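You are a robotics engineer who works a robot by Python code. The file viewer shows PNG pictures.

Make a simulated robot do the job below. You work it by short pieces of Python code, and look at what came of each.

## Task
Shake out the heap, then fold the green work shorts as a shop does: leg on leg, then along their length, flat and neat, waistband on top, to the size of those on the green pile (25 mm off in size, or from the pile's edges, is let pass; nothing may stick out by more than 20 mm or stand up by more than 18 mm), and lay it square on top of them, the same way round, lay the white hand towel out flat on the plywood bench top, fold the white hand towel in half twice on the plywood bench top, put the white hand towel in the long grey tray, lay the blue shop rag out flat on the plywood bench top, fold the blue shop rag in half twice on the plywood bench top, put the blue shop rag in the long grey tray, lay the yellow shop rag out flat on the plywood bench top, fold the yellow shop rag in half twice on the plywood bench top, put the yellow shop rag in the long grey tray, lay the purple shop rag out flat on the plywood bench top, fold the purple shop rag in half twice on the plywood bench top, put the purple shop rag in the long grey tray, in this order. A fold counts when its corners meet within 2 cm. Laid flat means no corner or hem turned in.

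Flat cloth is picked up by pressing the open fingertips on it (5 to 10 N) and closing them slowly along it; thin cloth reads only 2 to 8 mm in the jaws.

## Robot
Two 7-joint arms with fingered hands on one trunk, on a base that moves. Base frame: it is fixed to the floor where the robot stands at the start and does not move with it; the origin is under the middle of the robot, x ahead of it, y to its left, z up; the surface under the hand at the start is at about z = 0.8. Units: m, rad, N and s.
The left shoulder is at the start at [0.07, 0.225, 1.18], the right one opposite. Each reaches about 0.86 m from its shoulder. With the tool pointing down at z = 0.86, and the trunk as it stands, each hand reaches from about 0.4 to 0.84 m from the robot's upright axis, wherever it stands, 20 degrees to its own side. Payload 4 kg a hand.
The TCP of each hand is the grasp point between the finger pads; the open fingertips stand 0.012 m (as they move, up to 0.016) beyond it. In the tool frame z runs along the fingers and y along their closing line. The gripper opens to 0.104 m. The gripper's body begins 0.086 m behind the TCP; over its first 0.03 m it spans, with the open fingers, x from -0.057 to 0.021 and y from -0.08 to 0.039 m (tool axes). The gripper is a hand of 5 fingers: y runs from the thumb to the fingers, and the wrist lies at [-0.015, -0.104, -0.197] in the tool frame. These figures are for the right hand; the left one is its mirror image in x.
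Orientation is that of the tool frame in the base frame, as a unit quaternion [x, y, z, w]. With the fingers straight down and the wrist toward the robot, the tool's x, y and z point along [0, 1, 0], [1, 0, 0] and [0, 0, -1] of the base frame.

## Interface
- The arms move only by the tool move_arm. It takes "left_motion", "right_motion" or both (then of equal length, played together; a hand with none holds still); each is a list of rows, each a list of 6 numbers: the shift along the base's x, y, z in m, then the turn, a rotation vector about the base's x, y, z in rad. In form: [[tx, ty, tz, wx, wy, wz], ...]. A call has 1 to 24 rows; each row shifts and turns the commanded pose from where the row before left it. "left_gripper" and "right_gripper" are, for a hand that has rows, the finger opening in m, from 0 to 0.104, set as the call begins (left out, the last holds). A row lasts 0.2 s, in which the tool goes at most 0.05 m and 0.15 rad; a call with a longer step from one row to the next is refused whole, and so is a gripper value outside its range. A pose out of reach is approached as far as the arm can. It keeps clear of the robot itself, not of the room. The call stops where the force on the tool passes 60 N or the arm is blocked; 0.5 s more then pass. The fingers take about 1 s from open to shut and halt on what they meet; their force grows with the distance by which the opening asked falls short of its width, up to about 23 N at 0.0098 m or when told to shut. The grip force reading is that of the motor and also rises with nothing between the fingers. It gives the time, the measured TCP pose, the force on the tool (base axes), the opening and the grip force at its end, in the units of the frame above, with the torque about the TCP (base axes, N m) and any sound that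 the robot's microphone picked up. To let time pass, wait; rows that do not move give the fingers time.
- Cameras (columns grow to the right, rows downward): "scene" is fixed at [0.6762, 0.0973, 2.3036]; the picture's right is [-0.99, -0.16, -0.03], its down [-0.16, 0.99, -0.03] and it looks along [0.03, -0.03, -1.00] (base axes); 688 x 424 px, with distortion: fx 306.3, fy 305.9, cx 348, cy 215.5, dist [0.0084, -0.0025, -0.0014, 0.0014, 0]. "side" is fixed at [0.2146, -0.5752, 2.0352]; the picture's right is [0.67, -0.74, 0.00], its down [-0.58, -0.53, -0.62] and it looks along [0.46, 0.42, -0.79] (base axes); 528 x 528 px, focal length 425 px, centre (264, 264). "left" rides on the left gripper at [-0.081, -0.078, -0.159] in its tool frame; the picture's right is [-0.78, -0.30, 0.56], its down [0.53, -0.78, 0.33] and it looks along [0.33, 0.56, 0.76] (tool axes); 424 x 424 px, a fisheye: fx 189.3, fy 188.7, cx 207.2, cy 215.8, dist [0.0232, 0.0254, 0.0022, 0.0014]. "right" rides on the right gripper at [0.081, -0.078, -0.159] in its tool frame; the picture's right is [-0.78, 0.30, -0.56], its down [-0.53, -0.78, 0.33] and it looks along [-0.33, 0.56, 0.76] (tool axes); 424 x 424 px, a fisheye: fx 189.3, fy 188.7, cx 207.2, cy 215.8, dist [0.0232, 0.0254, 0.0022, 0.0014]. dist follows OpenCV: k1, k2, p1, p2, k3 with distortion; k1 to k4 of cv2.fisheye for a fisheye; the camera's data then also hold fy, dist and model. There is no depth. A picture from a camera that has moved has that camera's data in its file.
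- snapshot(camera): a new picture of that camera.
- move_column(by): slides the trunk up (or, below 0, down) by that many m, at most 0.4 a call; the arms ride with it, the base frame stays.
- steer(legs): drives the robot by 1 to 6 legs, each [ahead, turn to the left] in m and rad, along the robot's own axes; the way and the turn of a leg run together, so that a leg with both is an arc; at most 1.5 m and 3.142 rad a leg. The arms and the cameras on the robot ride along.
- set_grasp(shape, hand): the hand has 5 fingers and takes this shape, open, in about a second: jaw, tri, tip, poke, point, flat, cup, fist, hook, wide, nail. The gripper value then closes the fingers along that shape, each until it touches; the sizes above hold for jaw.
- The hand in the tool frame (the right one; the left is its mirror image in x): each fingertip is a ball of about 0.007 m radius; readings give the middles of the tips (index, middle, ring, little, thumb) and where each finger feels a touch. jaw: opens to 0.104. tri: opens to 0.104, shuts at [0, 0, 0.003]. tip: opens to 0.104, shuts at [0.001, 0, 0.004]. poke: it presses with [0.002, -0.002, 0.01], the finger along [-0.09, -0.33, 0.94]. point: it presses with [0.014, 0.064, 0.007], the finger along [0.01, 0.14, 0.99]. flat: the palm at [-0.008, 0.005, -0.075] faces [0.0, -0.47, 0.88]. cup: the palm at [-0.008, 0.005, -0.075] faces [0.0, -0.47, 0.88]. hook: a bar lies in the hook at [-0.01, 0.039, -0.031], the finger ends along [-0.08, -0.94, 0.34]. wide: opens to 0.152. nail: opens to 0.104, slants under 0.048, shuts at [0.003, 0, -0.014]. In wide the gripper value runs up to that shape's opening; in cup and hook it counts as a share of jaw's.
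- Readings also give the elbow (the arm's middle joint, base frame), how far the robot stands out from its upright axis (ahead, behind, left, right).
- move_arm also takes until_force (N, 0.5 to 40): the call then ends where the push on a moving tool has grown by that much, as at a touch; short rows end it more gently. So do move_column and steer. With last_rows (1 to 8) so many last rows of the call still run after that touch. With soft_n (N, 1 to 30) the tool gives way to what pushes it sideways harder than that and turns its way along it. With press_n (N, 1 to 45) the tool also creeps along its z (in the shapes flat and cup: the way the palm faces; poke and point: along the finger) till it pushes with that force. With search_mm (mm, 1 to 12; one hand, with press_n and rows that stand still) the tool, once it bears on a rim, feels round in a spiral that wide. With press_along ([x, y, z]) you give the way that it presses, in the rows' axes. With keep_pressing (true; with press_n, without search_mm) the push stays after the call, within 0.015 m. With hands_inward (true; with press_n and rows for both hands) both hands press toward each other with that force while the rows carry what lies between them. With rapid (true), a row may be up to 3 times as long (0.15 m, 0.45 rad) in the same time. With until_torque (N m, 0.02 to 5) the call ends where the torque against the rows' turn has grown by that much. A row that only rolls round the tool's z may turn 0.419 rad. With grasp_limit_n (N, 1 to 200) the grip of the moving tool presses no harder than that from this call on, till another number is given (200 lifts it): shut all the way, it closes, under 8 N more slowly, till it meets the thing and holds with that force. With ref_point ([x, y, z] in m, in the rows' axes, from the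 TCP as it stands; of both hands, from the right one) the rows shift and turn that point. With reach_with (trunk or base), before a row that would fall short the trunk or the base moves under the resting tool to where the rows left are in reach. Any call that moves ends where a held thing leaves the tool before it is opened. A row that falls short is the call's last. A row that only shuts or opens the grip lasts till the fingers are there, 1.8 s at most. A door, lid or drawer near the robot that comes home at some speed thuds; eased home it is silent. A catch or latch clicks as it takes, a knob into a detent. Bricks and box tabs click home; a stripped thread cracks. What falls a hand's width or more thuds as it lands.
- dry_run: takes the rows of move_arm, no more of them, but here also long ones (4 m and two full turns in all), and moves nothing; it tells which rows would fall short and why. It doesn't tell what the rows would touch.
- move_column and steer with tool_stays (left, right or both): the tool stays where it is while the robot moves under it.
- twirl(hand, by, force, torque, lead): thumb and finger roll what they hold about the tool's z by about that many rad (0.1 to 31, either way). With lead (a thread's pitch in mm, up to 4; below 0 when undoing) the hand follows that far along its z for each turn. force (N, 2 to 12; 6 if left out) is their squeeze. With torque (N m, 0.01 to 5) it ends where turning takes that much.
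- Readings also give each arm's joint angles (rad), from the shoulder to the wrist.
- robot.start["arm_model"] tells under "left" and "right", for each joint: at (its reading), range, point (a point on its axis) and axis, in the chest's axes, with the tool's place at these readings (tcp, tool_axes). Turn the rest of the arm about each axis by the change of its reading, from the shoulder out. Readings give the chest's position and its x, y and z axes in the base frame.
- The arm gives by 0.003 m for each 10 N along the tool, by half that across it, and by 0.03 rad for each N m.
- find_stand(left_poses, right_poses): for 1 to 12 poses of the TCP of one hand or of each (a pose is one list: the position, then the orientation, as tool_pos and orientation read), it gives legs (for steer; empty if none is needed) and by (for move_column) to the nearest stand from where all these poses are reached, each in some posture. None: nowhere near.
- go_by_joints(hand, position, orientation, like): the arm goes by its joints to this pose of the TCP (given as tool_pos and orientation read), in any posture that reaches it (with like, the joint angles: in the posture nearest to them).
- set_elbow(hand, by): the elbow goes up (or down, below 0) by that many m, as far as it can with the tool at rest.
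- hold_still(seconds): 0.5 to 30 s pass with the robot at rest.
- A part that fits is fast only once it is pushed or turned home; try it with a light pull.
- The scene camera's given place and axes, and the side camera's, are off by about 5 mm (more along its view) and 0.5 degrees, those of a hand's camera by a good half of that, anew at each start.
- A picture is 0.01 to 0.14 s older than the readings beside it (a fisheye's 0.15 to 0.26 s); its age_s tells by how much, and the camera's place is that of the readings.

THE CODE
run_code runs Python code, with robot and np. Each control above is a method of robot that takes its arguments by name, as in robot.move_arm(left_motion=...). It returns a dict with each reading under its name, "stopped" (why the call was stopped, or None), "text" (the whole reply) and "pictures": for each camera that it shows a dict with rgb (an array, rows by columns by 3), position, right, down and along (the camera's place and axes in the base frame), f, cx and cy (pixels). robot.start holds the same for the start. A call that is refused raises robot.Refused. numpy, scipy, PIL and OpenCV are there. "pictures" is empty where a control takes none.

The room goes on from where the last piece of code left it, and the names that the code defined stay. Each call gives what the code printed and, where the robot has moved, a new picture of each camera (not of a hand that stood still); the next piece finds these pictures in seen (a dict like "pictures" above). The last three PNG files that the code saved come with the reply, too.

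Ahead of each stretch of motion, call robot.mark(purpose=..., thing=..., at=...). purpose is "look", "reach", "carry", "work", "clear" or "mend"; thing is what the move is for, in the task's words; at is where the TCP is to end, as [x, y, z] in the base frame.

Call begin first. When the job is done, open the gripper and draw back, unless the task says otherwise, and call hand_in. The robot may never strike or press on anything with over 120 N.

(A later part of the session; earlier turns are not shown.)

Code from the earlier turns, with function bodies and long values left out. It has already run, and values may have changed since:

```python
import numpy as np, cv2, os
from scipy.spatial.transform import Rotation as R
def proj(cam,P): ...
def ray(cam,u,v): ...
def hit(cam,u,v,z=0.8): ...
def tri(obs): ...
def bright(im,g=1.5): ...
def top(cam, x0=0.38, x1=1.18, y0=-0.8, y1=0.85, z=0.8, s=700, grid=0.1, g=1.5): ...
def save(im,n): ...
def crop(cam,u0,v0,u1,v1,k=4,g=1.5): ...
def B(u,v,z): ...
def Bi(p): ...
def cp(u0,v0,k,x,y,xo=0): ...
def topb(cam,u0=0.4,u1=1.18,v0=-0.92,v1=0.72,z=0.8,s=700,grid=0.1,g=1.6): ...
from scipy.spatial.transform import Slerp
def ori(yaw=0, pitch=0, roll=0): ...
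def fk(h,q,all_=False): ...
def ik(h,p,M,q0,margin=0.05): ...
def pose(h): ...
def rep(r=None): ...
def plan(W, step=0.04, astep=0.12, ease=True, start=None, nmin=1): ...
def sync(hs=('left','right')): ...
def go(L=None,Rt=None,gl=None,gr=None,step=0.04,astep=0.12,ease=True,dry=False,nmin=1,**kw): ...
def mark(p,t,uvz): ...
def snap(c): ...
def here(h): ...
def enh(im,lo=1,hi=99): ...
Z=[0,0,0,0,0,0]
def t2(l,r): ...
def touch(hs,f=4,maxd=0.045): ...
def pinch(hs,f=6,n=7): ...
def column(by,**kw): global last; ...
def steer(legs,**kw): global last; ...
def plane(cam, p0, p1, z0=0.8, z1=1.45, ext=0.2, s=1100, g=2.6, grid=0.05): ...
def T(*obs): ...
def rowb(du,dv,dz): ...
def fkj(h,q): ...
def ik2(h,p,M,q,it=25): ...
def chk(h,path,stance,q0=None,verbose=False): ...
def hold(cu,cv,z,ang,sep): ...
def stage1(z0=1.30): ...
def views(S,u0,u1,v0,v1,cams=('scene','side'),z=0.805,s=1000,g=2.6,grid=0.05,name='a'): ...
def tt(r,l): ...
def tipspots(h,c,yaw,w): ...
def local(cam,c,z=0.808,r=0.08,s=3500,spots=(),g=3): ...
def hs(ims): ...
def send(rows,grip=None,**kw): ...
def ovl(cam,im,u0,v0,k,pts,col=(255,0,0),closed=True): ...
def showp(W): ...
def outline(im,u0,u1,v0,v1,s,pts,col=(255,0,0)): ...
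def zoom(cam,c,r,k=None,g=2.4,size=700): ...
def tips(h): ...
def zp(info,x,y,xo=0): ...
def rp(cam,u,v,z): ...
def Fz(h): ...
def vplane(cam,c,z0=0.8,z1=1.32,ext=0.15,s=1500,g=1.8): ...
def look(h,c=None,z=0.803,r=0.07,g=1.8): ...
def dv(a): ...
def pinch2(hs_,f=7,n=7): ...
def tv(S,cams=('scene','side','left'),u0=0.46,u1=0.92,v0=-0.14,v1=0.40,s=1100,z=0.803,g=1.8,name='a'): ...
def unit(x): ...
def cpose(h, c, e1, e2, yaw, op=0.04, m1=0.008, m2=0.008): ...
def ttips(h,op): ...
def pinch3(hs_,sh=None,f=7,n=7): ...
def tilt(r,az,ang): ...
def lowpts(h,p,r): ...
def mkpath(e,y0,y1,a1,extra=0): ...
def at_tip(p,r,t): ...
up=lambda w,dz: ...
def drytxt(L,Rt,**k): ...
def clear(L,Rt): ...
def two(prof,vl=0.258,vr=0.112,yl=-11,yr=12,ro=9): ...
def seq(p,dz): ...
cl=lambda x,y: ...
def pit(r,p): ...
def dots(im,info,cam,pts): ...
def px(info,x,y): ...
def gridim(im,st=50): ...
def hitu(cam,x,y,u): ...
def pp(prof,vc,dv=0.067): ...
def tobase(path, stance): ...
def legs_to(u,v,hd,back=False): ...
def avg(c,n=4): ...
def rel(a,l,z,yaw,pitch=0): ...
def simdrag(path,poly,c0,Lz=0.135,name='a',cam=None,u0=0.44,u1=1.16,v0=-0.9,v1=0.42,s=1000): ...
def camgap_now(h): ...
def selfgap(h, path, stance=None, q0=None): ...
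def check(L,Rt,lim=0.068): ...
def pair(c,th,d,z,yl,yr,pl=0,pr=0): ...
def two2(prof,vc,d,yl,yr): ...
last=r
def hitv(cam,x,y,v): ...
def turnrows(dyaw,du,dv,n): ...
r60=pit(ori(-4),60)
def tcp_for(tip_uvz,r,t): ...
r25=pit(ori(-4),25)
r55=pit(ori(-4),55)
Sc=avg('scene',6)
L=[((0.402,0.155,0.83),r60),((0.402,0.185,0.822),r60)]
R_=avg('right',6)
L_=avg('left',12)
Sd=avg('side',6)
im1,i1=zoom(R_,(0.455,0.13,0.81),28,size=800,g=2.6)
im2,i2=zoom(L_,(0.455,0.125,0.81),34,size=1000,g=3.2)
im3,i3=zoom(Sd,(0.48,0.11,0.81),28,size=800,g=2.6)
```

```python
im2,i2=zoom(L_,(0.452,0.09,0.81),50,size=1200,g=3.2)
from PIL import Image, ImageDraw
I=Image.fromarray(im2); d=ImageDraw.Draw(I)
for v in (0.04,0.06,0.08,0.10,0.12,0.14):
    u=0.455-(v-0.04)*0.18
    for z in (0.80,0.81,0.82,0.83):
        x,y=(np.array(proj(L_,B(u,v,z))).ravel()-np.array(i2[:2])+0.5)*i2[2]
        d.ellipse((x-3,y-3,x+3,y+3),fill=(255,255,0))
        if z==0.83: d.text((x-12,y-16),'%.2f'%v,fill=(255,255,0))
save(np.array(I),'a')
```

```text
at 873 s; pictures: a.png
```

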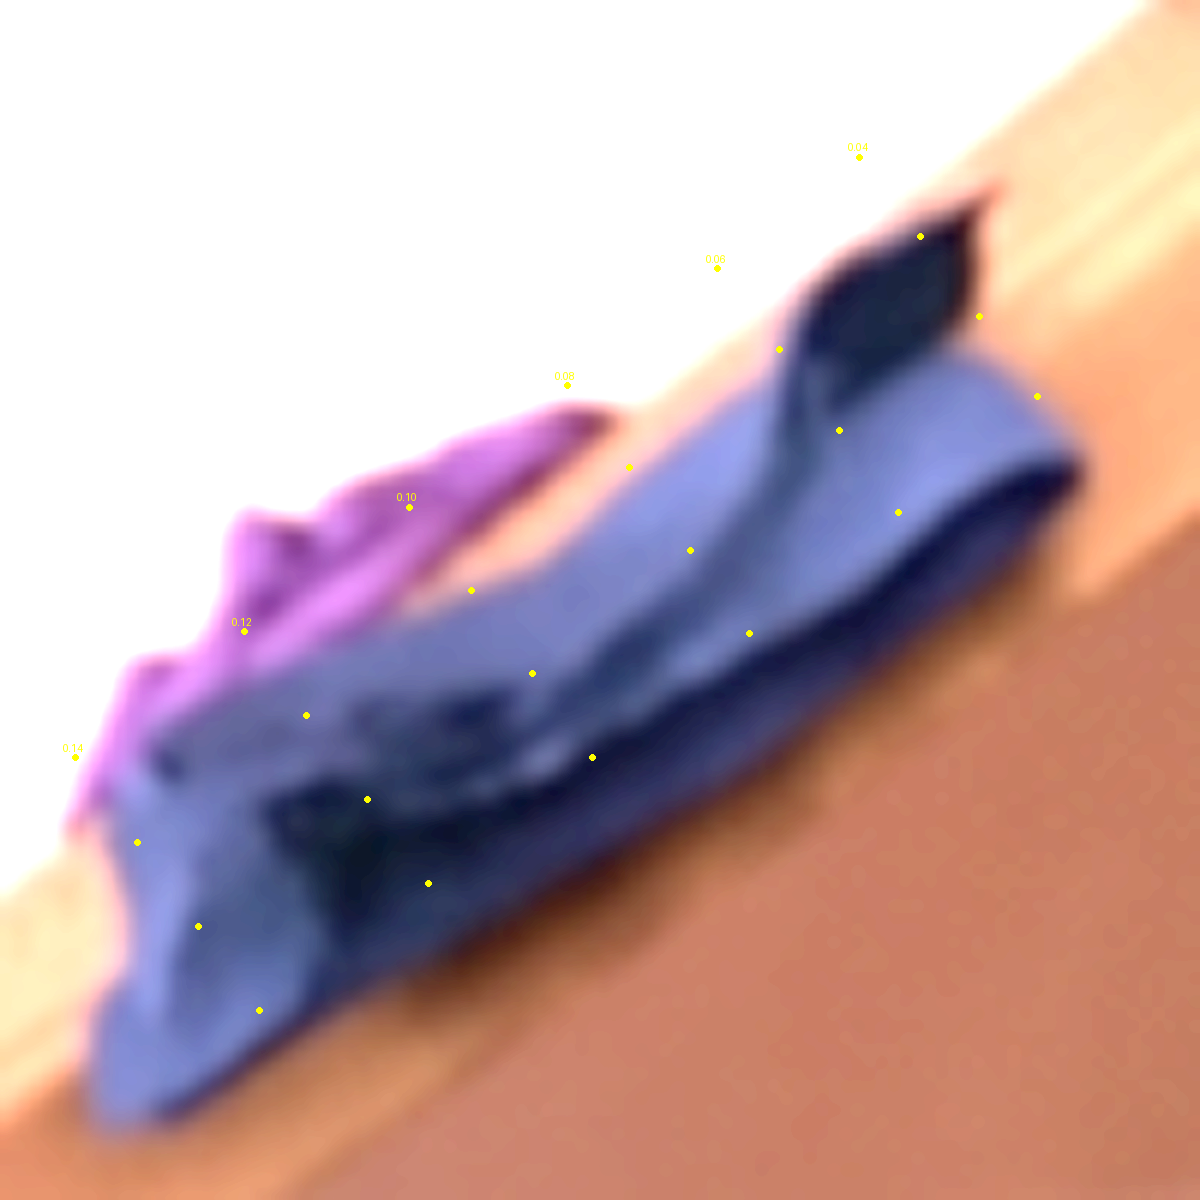

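```python
im1,i1=zoom(R_,(0.46,0.04,0.815),25,size=700,g=2.6)
im3,i3=zoom(Sd,(0.46,0.04,0.815),14,size=700,g=2.6)
save(hs([im1,im3]),'a')
for u in (0.45,0.455,0.46,0.465,0.47):
    q=hitu(L_,*px(i2,990,195),u)
    print(u,np.round(q,4),[np.round((np.array(proj(c_,B(*q))).ravel()-np.array(ii[:2])+0.5)*ii[2]) for c_,ii in ((R_,i1),(Sd,i3))])
```

```text
0.45 [0.45   0.033  0.8191] [array([225., 374.]), array([333., 445.])]
0.455 [0.455  0.0313 0.8189] [array([273., 407.]), array([370., 422.])]
0.46 [0.46   0.0296 0.8187] [array([322., 440.]), array([408., 400.])]
0.465 [0.465  0.0278 0.8185] [array([370., 472.]), array([445., 378.])]
0.47 [0.47   0.0261 0.8182] [array([419., 505.]), array([483., 356.])]
at 873 s; pictures: a.png
```

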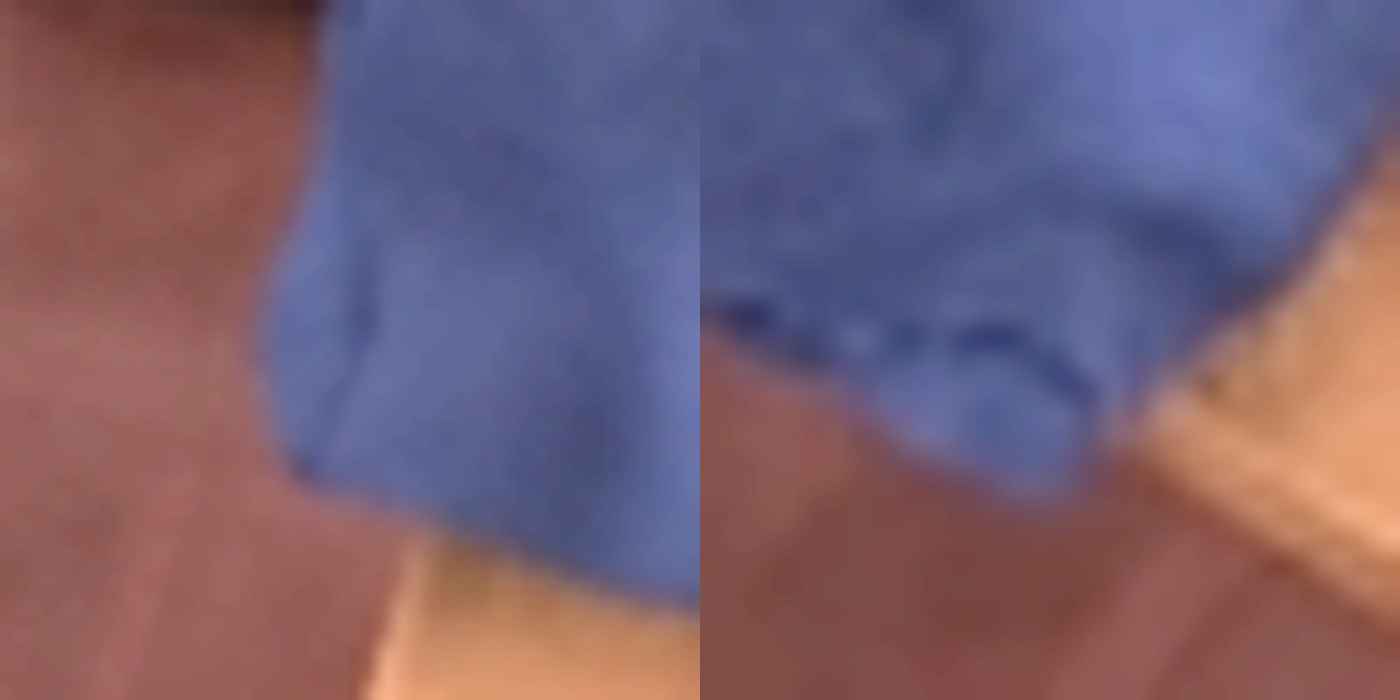

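```python
r65=pit(ori(-4),65)
th3=np.array(ttips('left',0.03))[2]
mark('mend','blue shop rag',(0.476,0.045,0.826))
L=[(tcp_for(q,r65,th3),r65) for q in ((0.405,0.12,0.808),(0.418,0.05,0.812),(0.44,0.0445,0.8125))]
L2=[(tcp_for(q,r65,th3),r65) for q in ((0.458,0.0445,0.814),(0.471,0.0445,0.8165))]
if check(L+L2,None):
    go(L,None,gl=0.03,step=0.03)
    go(L2,None,step=0.008)
rep(); print(tips('left')[[0,1,4]])
R_=avg('right',4); L_=avg('left',4)
im1,i1=zoom(R_,(0.47,0.05,0.815),36,size=800,g=2.6)
im2,i2=zoom(L_,(0.47,0.05,0.815),45,size=800,g=3.0)
save(hs([im1,im2]),'a')
```

```text
every row is in reach | left cam/forearm [0.107, 0.107, 0.107, 0.107, 0.107] | hands 0.098
t 876.5 stopped None base [0.0423, 0.0795, 0.144] chest z 1.2272
  left uvz [0.4758 0.0436 0.8386] yaw -10 z [ 0.91  0.   -0.42] F [-1.0, 0.5, 0.8] w 0.0299 g 0.1 q [ 0.33  0.26 -1.59  1.57 -1.46 -1.52  1.76] el [0.23 0.36 0.92]
  right uvz [ 0.5837 -0.0308  0.8843] yaw 70 z [ 0. -0. -1.] F [-0.6, -0.7, 0.8] w 0.0553 g 0.0 q [ 0.98  0.7  -1.19  1.64  1.4  -0.98 -0.46] el [ 0.34 -0.36  1.09]
[[0.48856161 0.03435361 0.8564346 ]
 [0.48878099 0.05132969 0.85884592]
 [0.46858058 0.04491443 0.81672267]]
at 877 s; pictures: scene, left, side, a.png
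```

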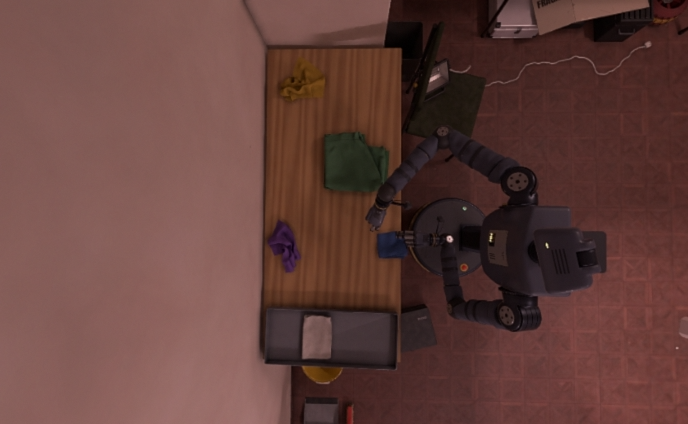

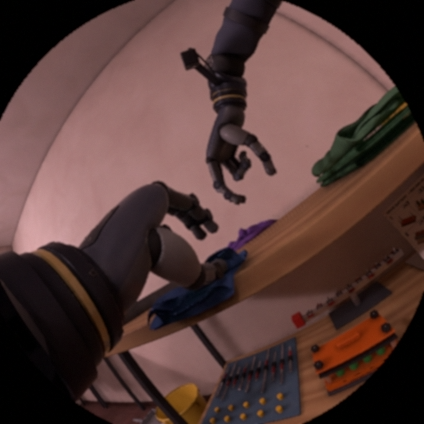

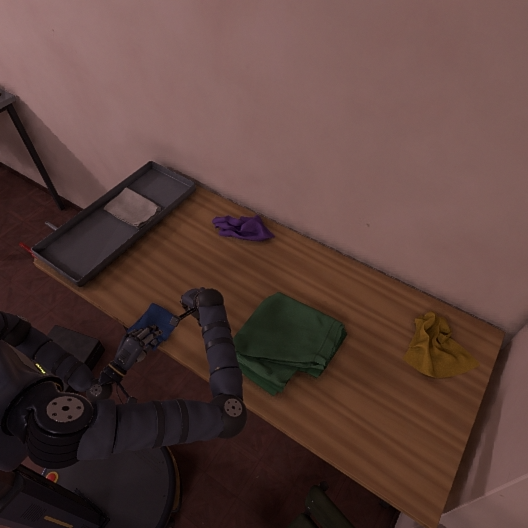

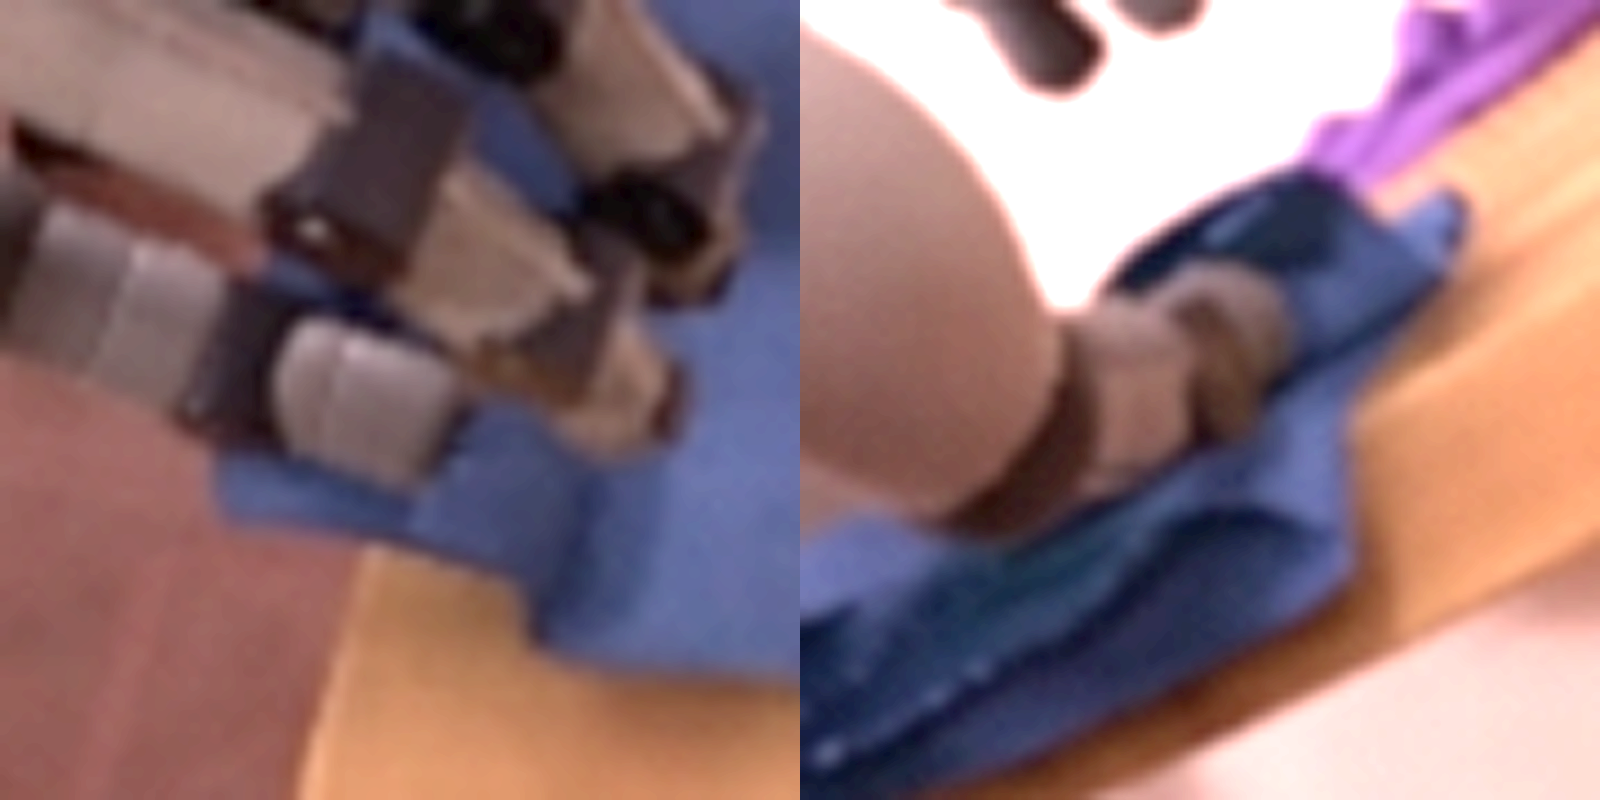

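```python
r12=pit(ori(-4),12)
L=[(tcp_for((0.468,0.043,0.8175),pit(ori(-4),40),th3),pit(ori(-4),40)),(tcp_for((0.467,0.042,0.816),r12,th3),r12)]
print(L[-1][0])
if check(L,None): go(L,None,step=0.02,astep=0.12)
print(tips('left')[[0,1,4]])
send({'left':[Z]*4},{'left':0.0},grasp_limit_n=8)
rep(); print(last['left_fingertips'])
R_=avg('right',4); L_=avg('left',4)
im1,i1=zoom(R_,(0.48,0.05,0.815),36,size=800,g=2.6)
im2,i2=zoom(L_,(0.48,0.05,0.815),45,size=800,g=3.0)
save(hs([im1,im2]),'a')
```

```text
(np.float64(0.4878), np.float64(0.0405), np.float64(0.8235))
every row is in reach | left cam/forearm [0.107, 0.107] | hands 0.066
[[0.5083614  0.03123798 0.82348511]
 [0.50926307 0.04780497 0.82424119]
 [0.46464978 0.04178824 0.81537364]]
t 881.0 stopped None base [0.0423, 0.0795, 0.144] chest z 1.2267
  left uvz [0.4865 0.0406 0.8233] yaw -4 z [ 0.22  0.   -0.98] F [-0.4, -0.4, 0.7] w 0.0 g 7.9 q [ 0.4   0.23 -1.21  1.93 -0.34 -1.52  1.15] el [0.26 0.35 0.93]
  right uvz [ 0.5836 -0.0308  0.8844] yaw 70 z [ 0. -0. -1.] F [-0.2, 0.1, 0.1] w 0.0553 g 0.1 q [ 0.99  0.7  -1.19  1.64  1.4  -0.98 -0.46] el [ 0.34 -0.35  1.09]
[[-0.0093, 0.0013, 0.0043], [0.0081, 0.0023, 0.0052], [0.0252, -0.0065, -0.0611], [0.036, -0.0076, -0.0665], [0.0002, -0.0101, 0.004]]
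at 881 s; pictures: scene, left, side, a.png
```

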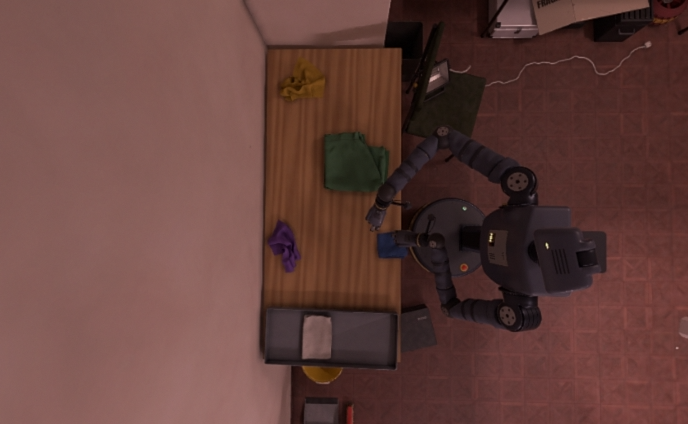

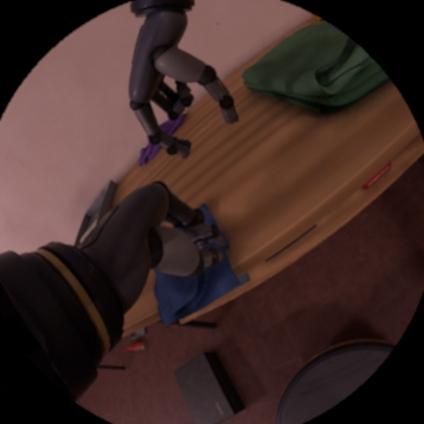

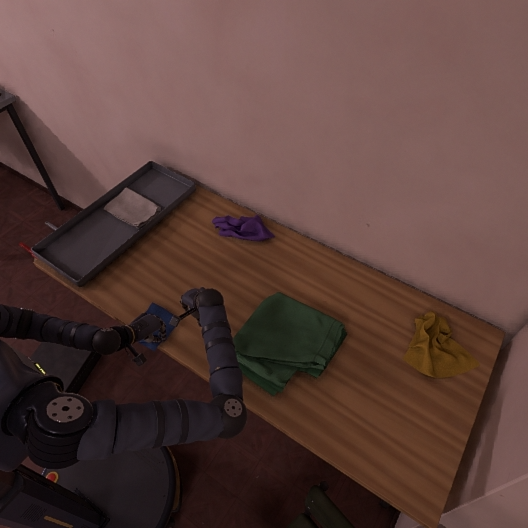

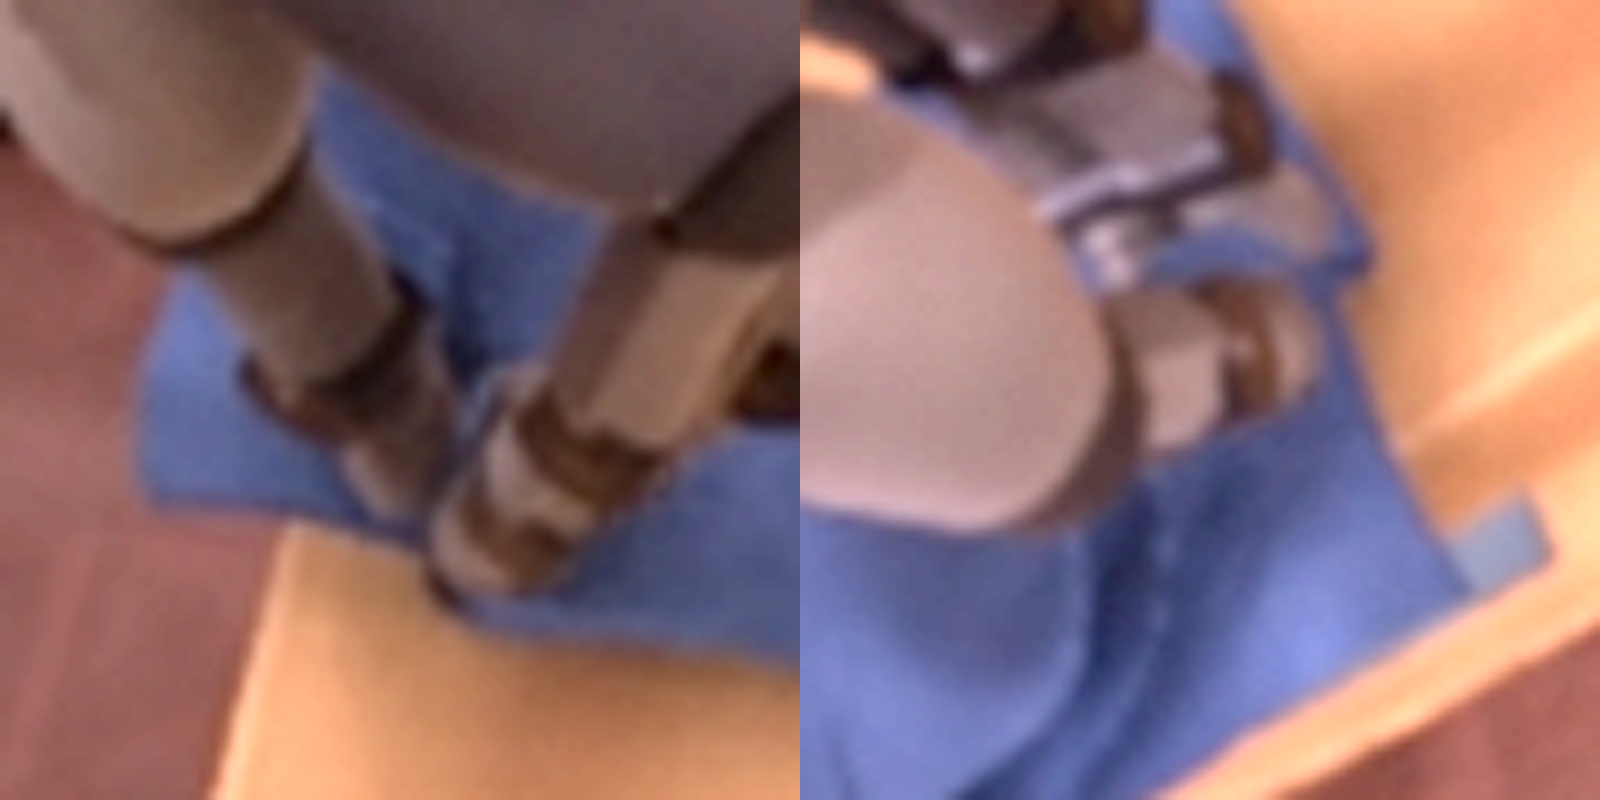

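```python
mark('mend','blue shop rag',(0.60,0.10,1.14))
L=[((0.50,0.05,0.87),r12),((0.56,0.08,0.95),pit(ori(-4),18)),((0.60,0.10,1.01),r25)]
Rt=[((0.58,-0.05,0.885),ori(70)),((0.575,-0.075,0.89),ori(72,10)),((0.57,-0.10,0.895),ori(74,20))]
if check(L,Rt):
    go(L,Rt,step=0.03)
    column(0.13)
rep(); print(last['left_fingertips'])
R_=avg('right',4); L_=avg('left',4); Sd=avg('side',4); Sc=avg('scene',4)
im1,i1=zoom(R_,(0.60,0.10,1.0),130,size=800,g=2.4)
im2,i2=zoom(L_,(0.60,0.10,1.03),90,size=800,g=2.4)
im3,i3=zoom(Sd,(0.60,0.10,1.0),55,size=800,g=2.4)
save(hs([im1,im2]),'a'); save(im3,'b')
```

```text
every row is in reach | left cam/forearm [0.107, 0.107, 0.107] | right cam/forearm [0.105, 0.103, 0.099] | hands 0.064
t 885.5 stopped None base [0.0423, 0.0795, 0.144] chest z 1.3577
  left uvz [0.5974 0.1013 1.1406] yaw -5 z [ 0.43  0.   -0.9 ] F [0.2, -0.7, 0.4] w 0.0 g 8.1 q [ 0.71  0.32 -0.96  2.1  -0.12 -1.6   0.92] el [0.34 0.38 1.12]
  right uvz [ 0.5688 -0.0998  1.0236] yaw 74 z [ 0.1   0.33 -0.94] F [0.5, -0.1, 0.2] w 0.0553 g 0.0 q [ 0.72  0.94 -0.95  1.62  1.96 -0.84 -1.12] el [ 0.26 -0.41  1.21]
[[-0.0093, 0.0013, 0.0043], [0.0081, 0.0023, 0.0052], [0.0248, -0.0036, -0.066], [0.0366, -0.0051, -0.0703], [0.0002, -0.0101, 0.004]]
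at 886 s; pictures: scene, right, left, side, a.png, b.png
```

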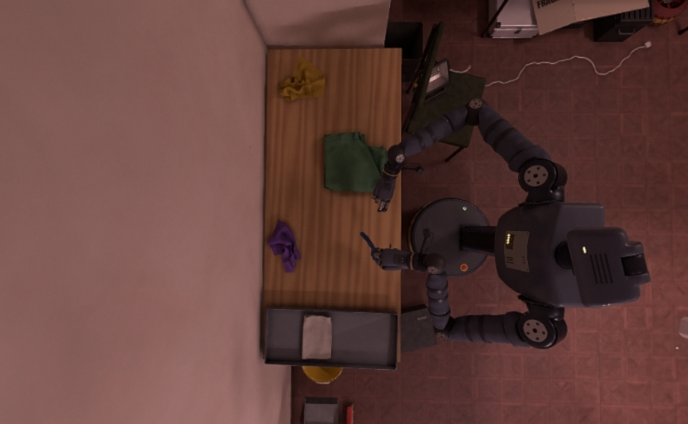

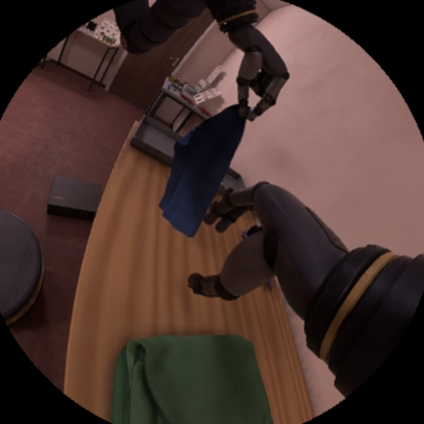

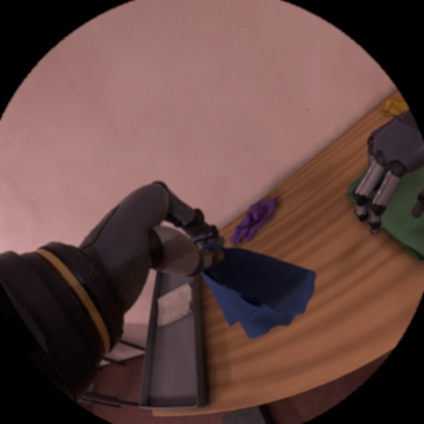

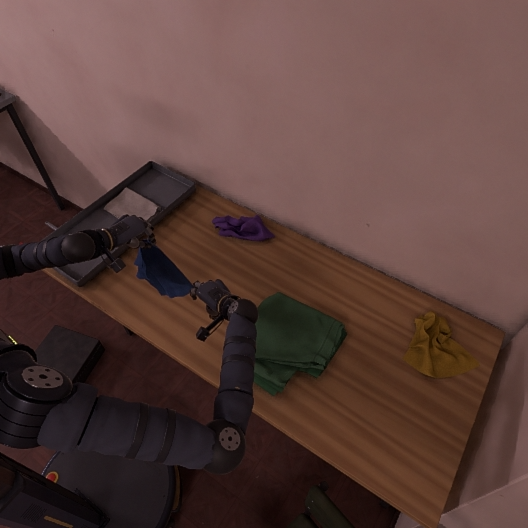

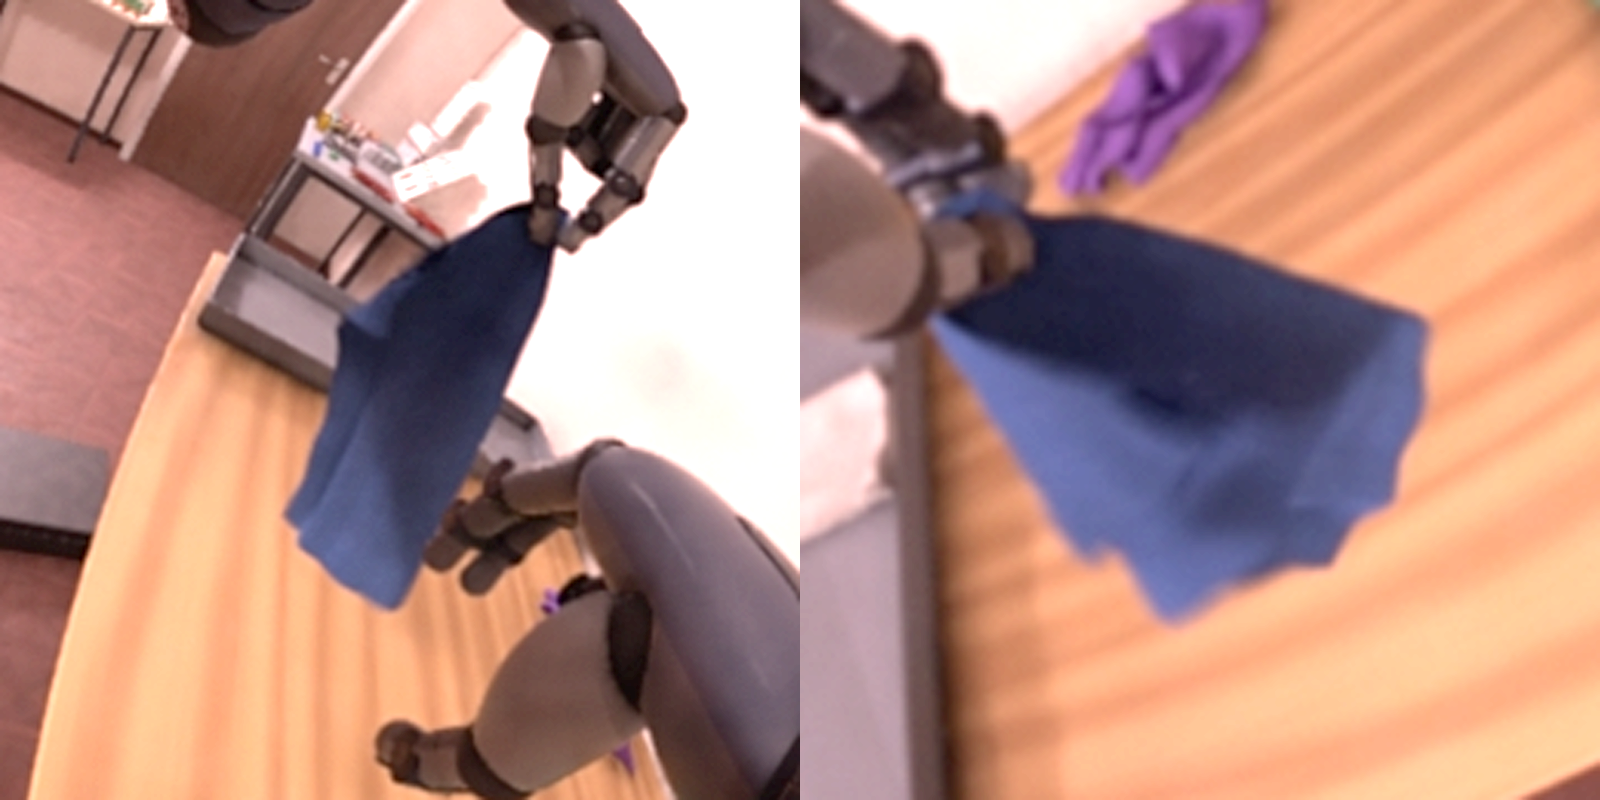

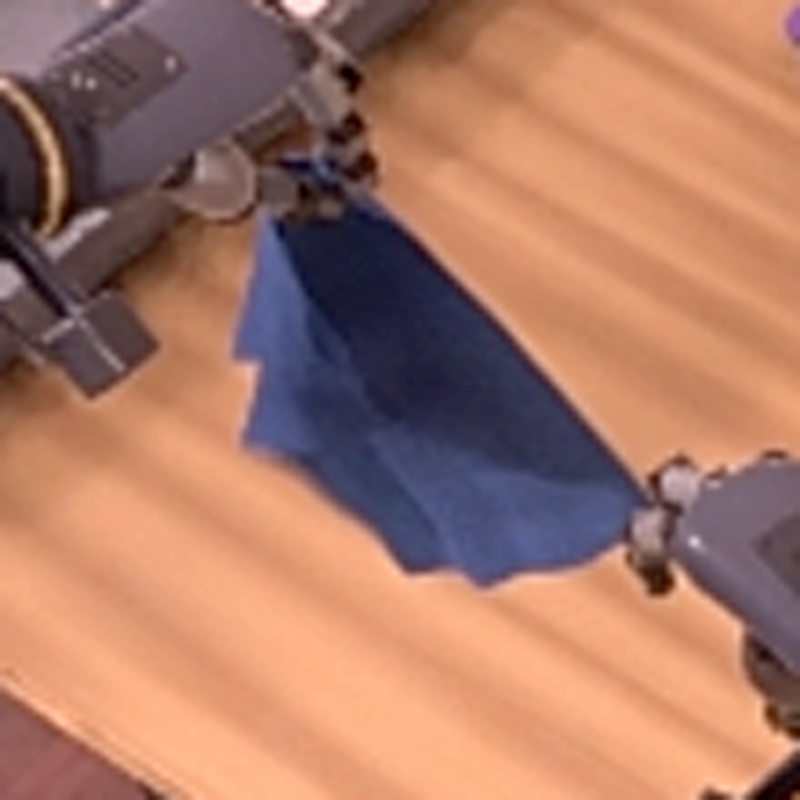

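```python
def P(cam,ii,x,y): return (cam,)+tuple(px(ii,x,y))
print('a',T(P(Sd,i3,235,358),P(L_,i2,290,562)))
print('b',T(P(Sd,i3,245,442),P(L_,i2,375,625)), T(P(Sd,i3,245,442),P(L_,i2,375,625),P(R_,i1,340,320)))
print('c',T(P(Sd,i3,408,572),P(L_,i2,530,565),P(R_,i1,285,518)))
print('d',T(P(Sd,i3,485,588),P(L_,i2,595,500),P(R_,i1,298,545)))
print('e',T(P(Sd,i3,648,512),P(L_,i2,630,320),P(R_,i1,395,608)))
R_=avg('right',10); L_=avg('left',10); Sd=avg('side',10); Sc=avg('scene',8)
imr,ir=zoom(R_,(0.60,0.10,1.0),75,size=1000,g=3.0)
imc,ic=zoom(Sc,(0.60,0.10,1.0),30,size=1000,g=3.0)
save(hs([imr,imc]),'a')
```

```text
a (array([0.554 , 0.1361, 1.0538]), array([0.0006, 0.0006]))
b (array([0.5487, 0.1431, 0.9974]), array([0.0006, 0.0006])) (array([0.545 , 0.136 , 1.0097]), array([0.0021, 0.0012, 0.0021]))
c (array([0.5989, 0.1299, 0.8487]), array([0.0051, 0.0024, 0.0027]))
d (array([0.603 , 0.0849, 0.8691]), array([0.0029, 0.003 , 0.0014]))
e (array([0.659 , 0.0304, 0.9012]), array([0.0035, 0.001 , 0.0027]))
at 888 s; pictures: a.png
```

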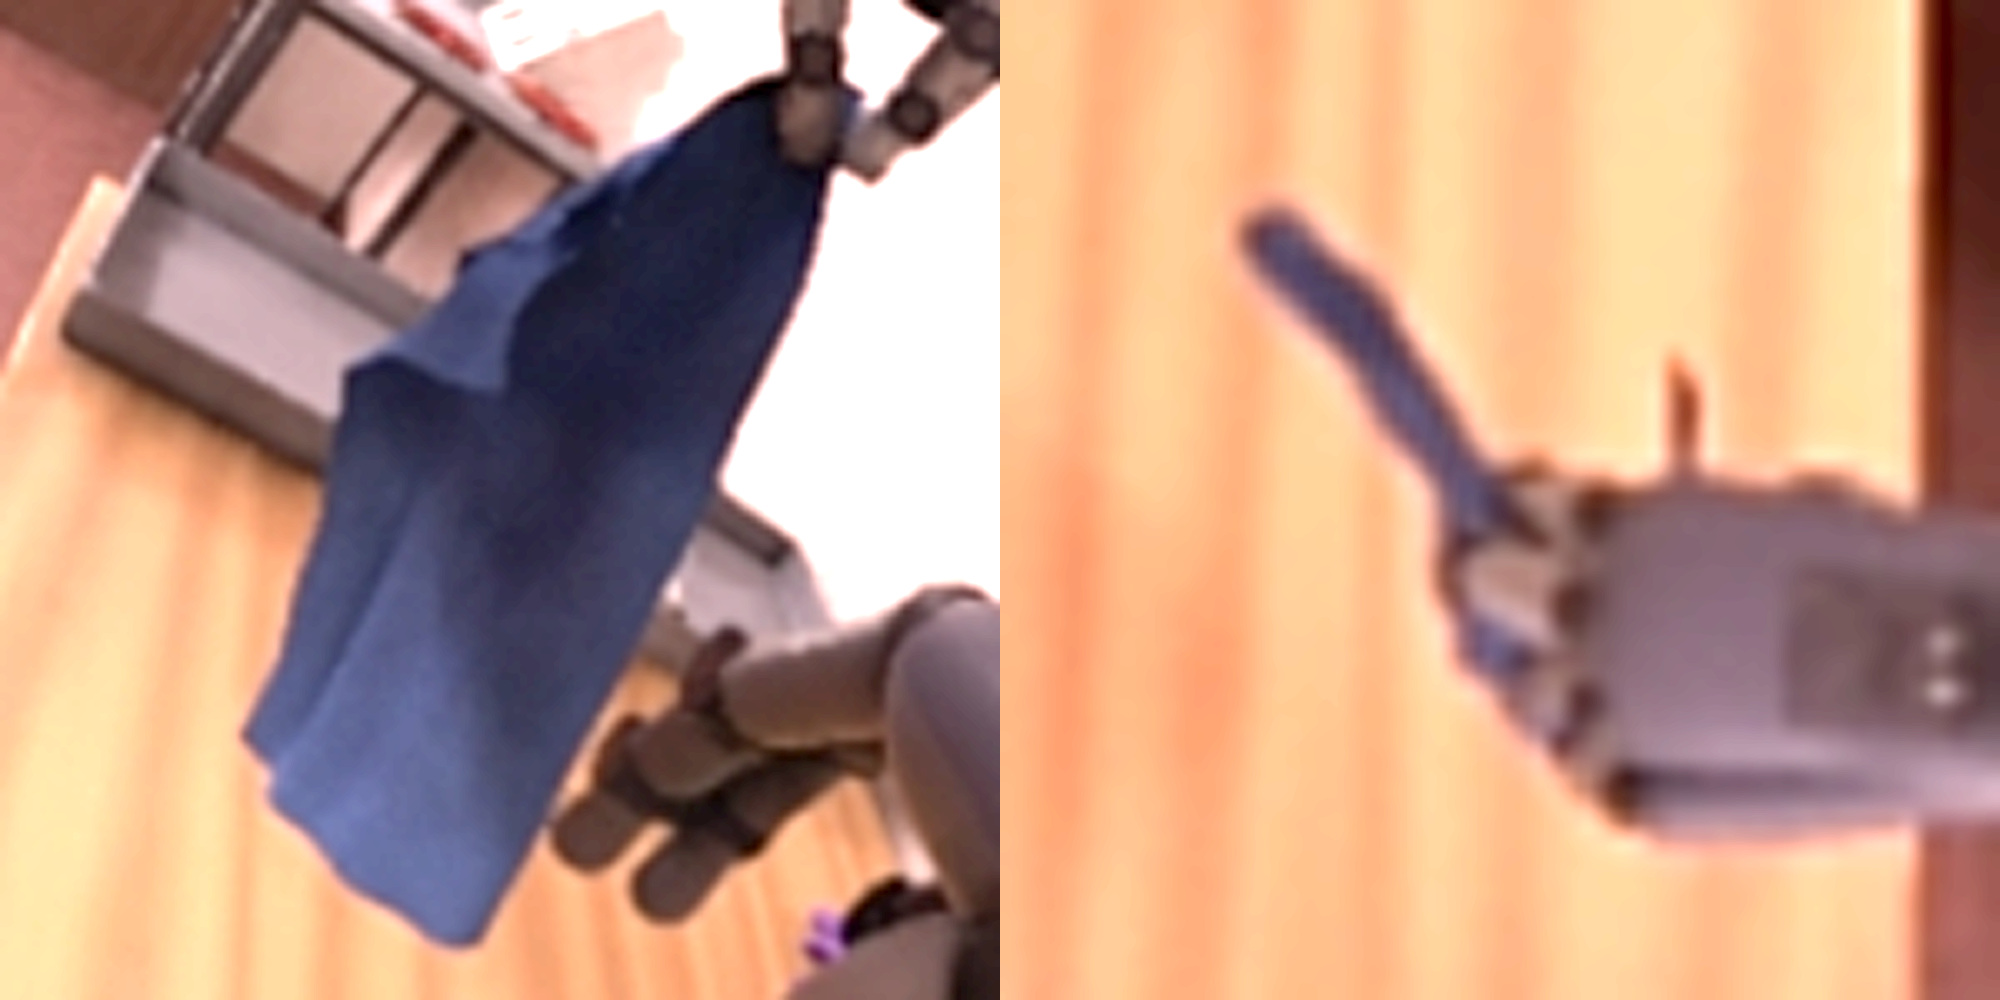

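```python
c3=T(P(R_,ir,500,390),P(Sc,ic,678,355)); print('c3',c3)
iml,il=zoom(L_,(0.55,0.11,1.02),45,size=900,g=3.2)
ims,isd=zoom(Sd,(0.55,0.11,1.02),25,size=900,g=3.2)
imr,ir2=zoom(R_,(0.55,0.11,1.03),35,size=900,g=3.4)
def pp(cam,ii,q): return np.round((np.array(proj(cam,B(*q))).ravel()-np.array(ii[:2])+0.5)*ii[2])
print(pp(L_,il,c3[0]),pp(Sd,isd,c3[0]),pp(R_,ir2,c3[0]))
save(hs([iml,ims]),'a'); save(imr,'b')
```

```text
c3 (array([0.5595, 0.0594, 1.0452]), array([0., 0.]))
[713. 144.] [697. 473.] [604. 585.]
at 888 s; pictures: a.png, b.png
```

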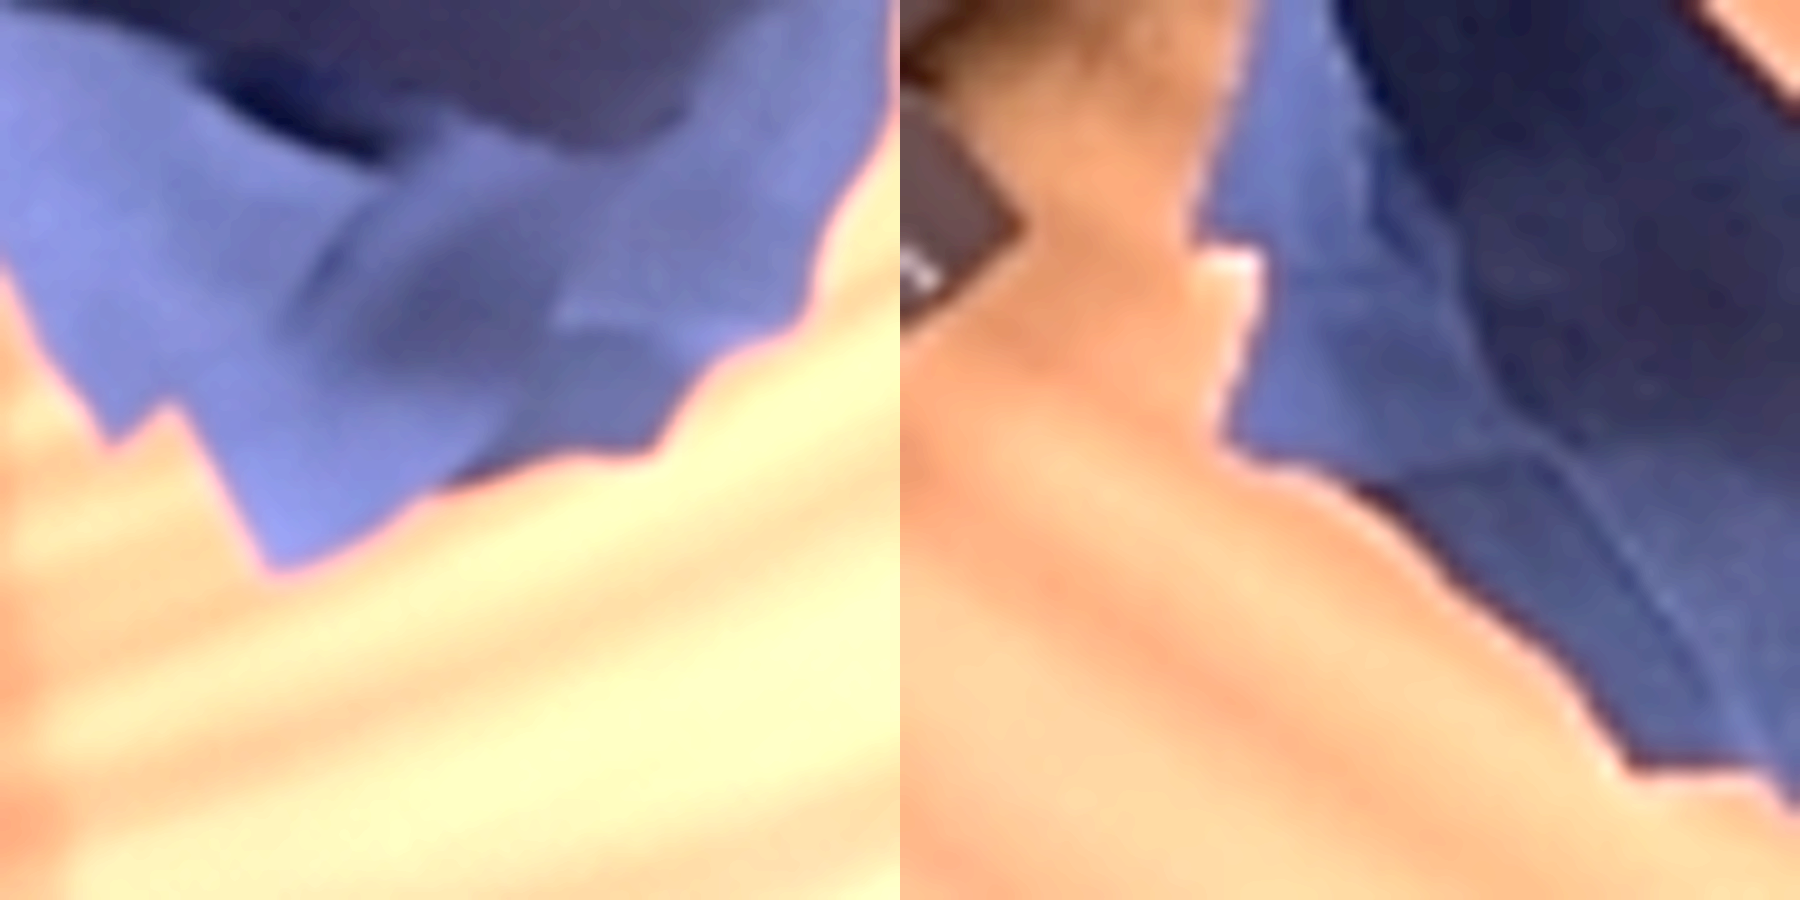

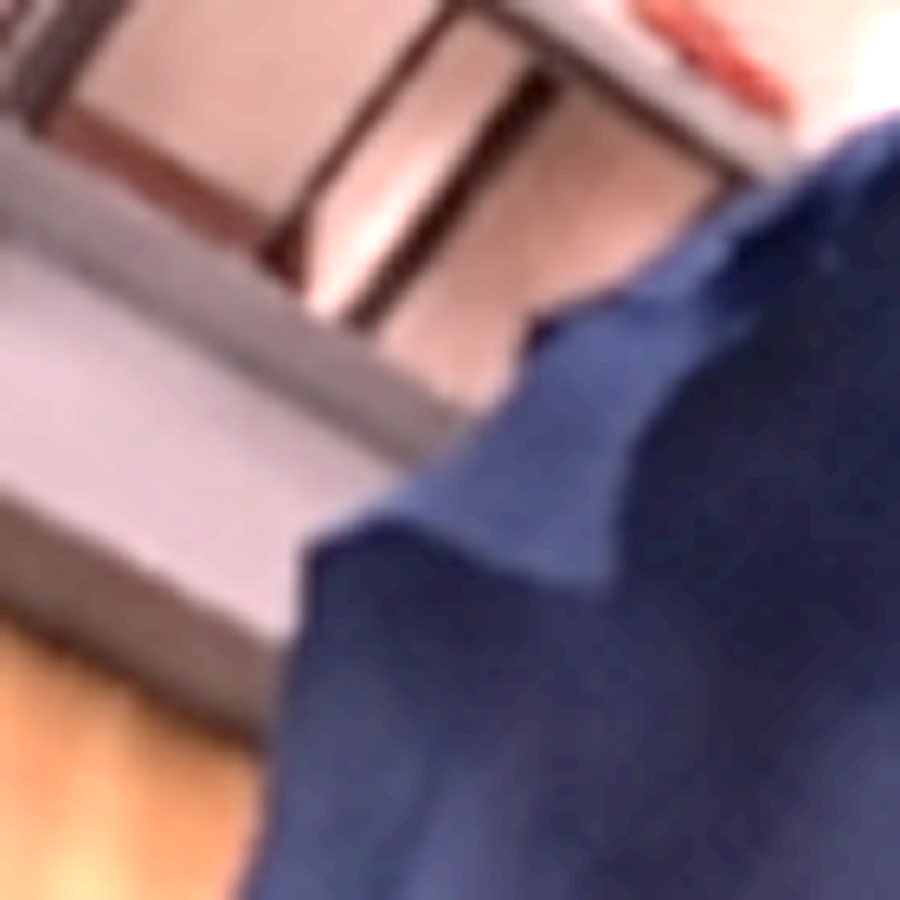

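```python
c3=T(P(R_,ir2,604,585),P(Sc,ic,678,355),P(Sd,isd,650,455)); print(c3)
def Bd(d): return B(*d)-B(0,0,0)
def zy(z,y):
    z=np.array(Bd(z),float); z/=np.linalg.norm(z)
    y=np.array(Bd(y),float); y-=z*(y@z); y/=np.linalg.norm(y)
    return R.from_matrix(np.column_stack([np.cross(y,z),y,z]))
zd=np.array([0.30,0.94,0.12]); zd/=np.linalg.norm(zd)
rG=zy(zd,(1,0,0))
g0=np.array([0.557,0.084,1.050])
rmid=Slerp([0,1],R.concatenate([pose('right')[1],rG]))(0.55)
Rt=[((0.555,-0.055,1.035),rmid),(tuple(g0-0.06*zd),rG)]
print(chk('right',Rt+[(tuple(g0),rG)],(0.054,0.072,0,1.357),verbose=True))
mark('mend','blue shop rag',tuple(g0))
if check(None,Rt+[(tuple(g0),rG)]): go(None,Rt,gr=0.03,step=0.03,astep=0.14)
rep(); print(tips('right')[[0,1,4]])
R_=avg('right',5); L_=avg('left',5); Sd=avg('side',5); Sc=avg('scene',5)
imr,ir=zoom(R_,(0.56,0.07,1.04),60,size=800,g=3.0)
iml,il=zoom(L_,(0.56,0.07,1.04),50,size=800,g=3.0)
imc,ic=zoom(Sc,(0.57,0.07,1.04),22,size=800,g=2.6)
save(hs([imr,iml]),'a'); save(imc,'b')
```

```text
(array([0.5589, 0.0622, 1.0461]), array([0.0024, 0.003 , 0.0049]))
    right [ 0.56 -0.06  1.03] e0.000/0.000 x0.48 m0.48 [ 0.2   0.74 -0.51  1.6   2.38 -0.65 -0.81] el [ 0.19 -0.37  1.12] wr [ 0.48 -0.26  1.06]
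    right [0.54 0.03 1.04] e0.000/0.000 x0.43 m0.59 [-0.16  0.29 -0.36  1.78  2.27 -0.25 -0.37] el [ 0.09 -0.24  1.04] wr [ 0.38 -0.13  1.01]
    right [0.56 0.08 1.05] e0.000/0.000 x0.45 m0.60 [-0.06  0.2  -0.46  1.73  2.13 -0.15 -0.31] el [ 0.12 -0.21  1.03] wr [ 0.4  -0.07  1.02]
e0.000/0.000 x0.48 m0.48 | e0.000/0.000 x0.43 m0.59 | e0.000/0.000 x0.45 m0.60
every row is in reach | right cam/forearm [0.1, 0.106, 0.107] | hands 0.061
t 892.0 stopped None base [0.0423, 0.0795, 0.144] chest z 1.359
  left uvz [0.5976 0.1009 1.141 ] yaw -5 z [ 0.43  0.   -0.9 ] F [-0.1, 0.1, -0.3] w 0.0 g 8.2 q [ 0.71  0.31 -0.96  2.1  -0.12 -1.59  0.92] el [0.34 0.38 1.12]
  right uvz [0.539  0.0271 1.0432] yaw -17 z [0.3  0.95 0.12] F [-0.1, 0.6, -0.1] w 0.0315 g 0.1 q [-0.13  0.32 -0.39  1.77  2.4  -0.23 -0.48] el [ 0.1  -0.25  1.04]
[[0.56065554 0.02304224 1.05083231]
 [0.56067062 0.02602374 1.03427694]
 [0.51730308 0.03654117 1.04564446]]
at 892 s; pictures: scene, right, side, a.png, b.png
```

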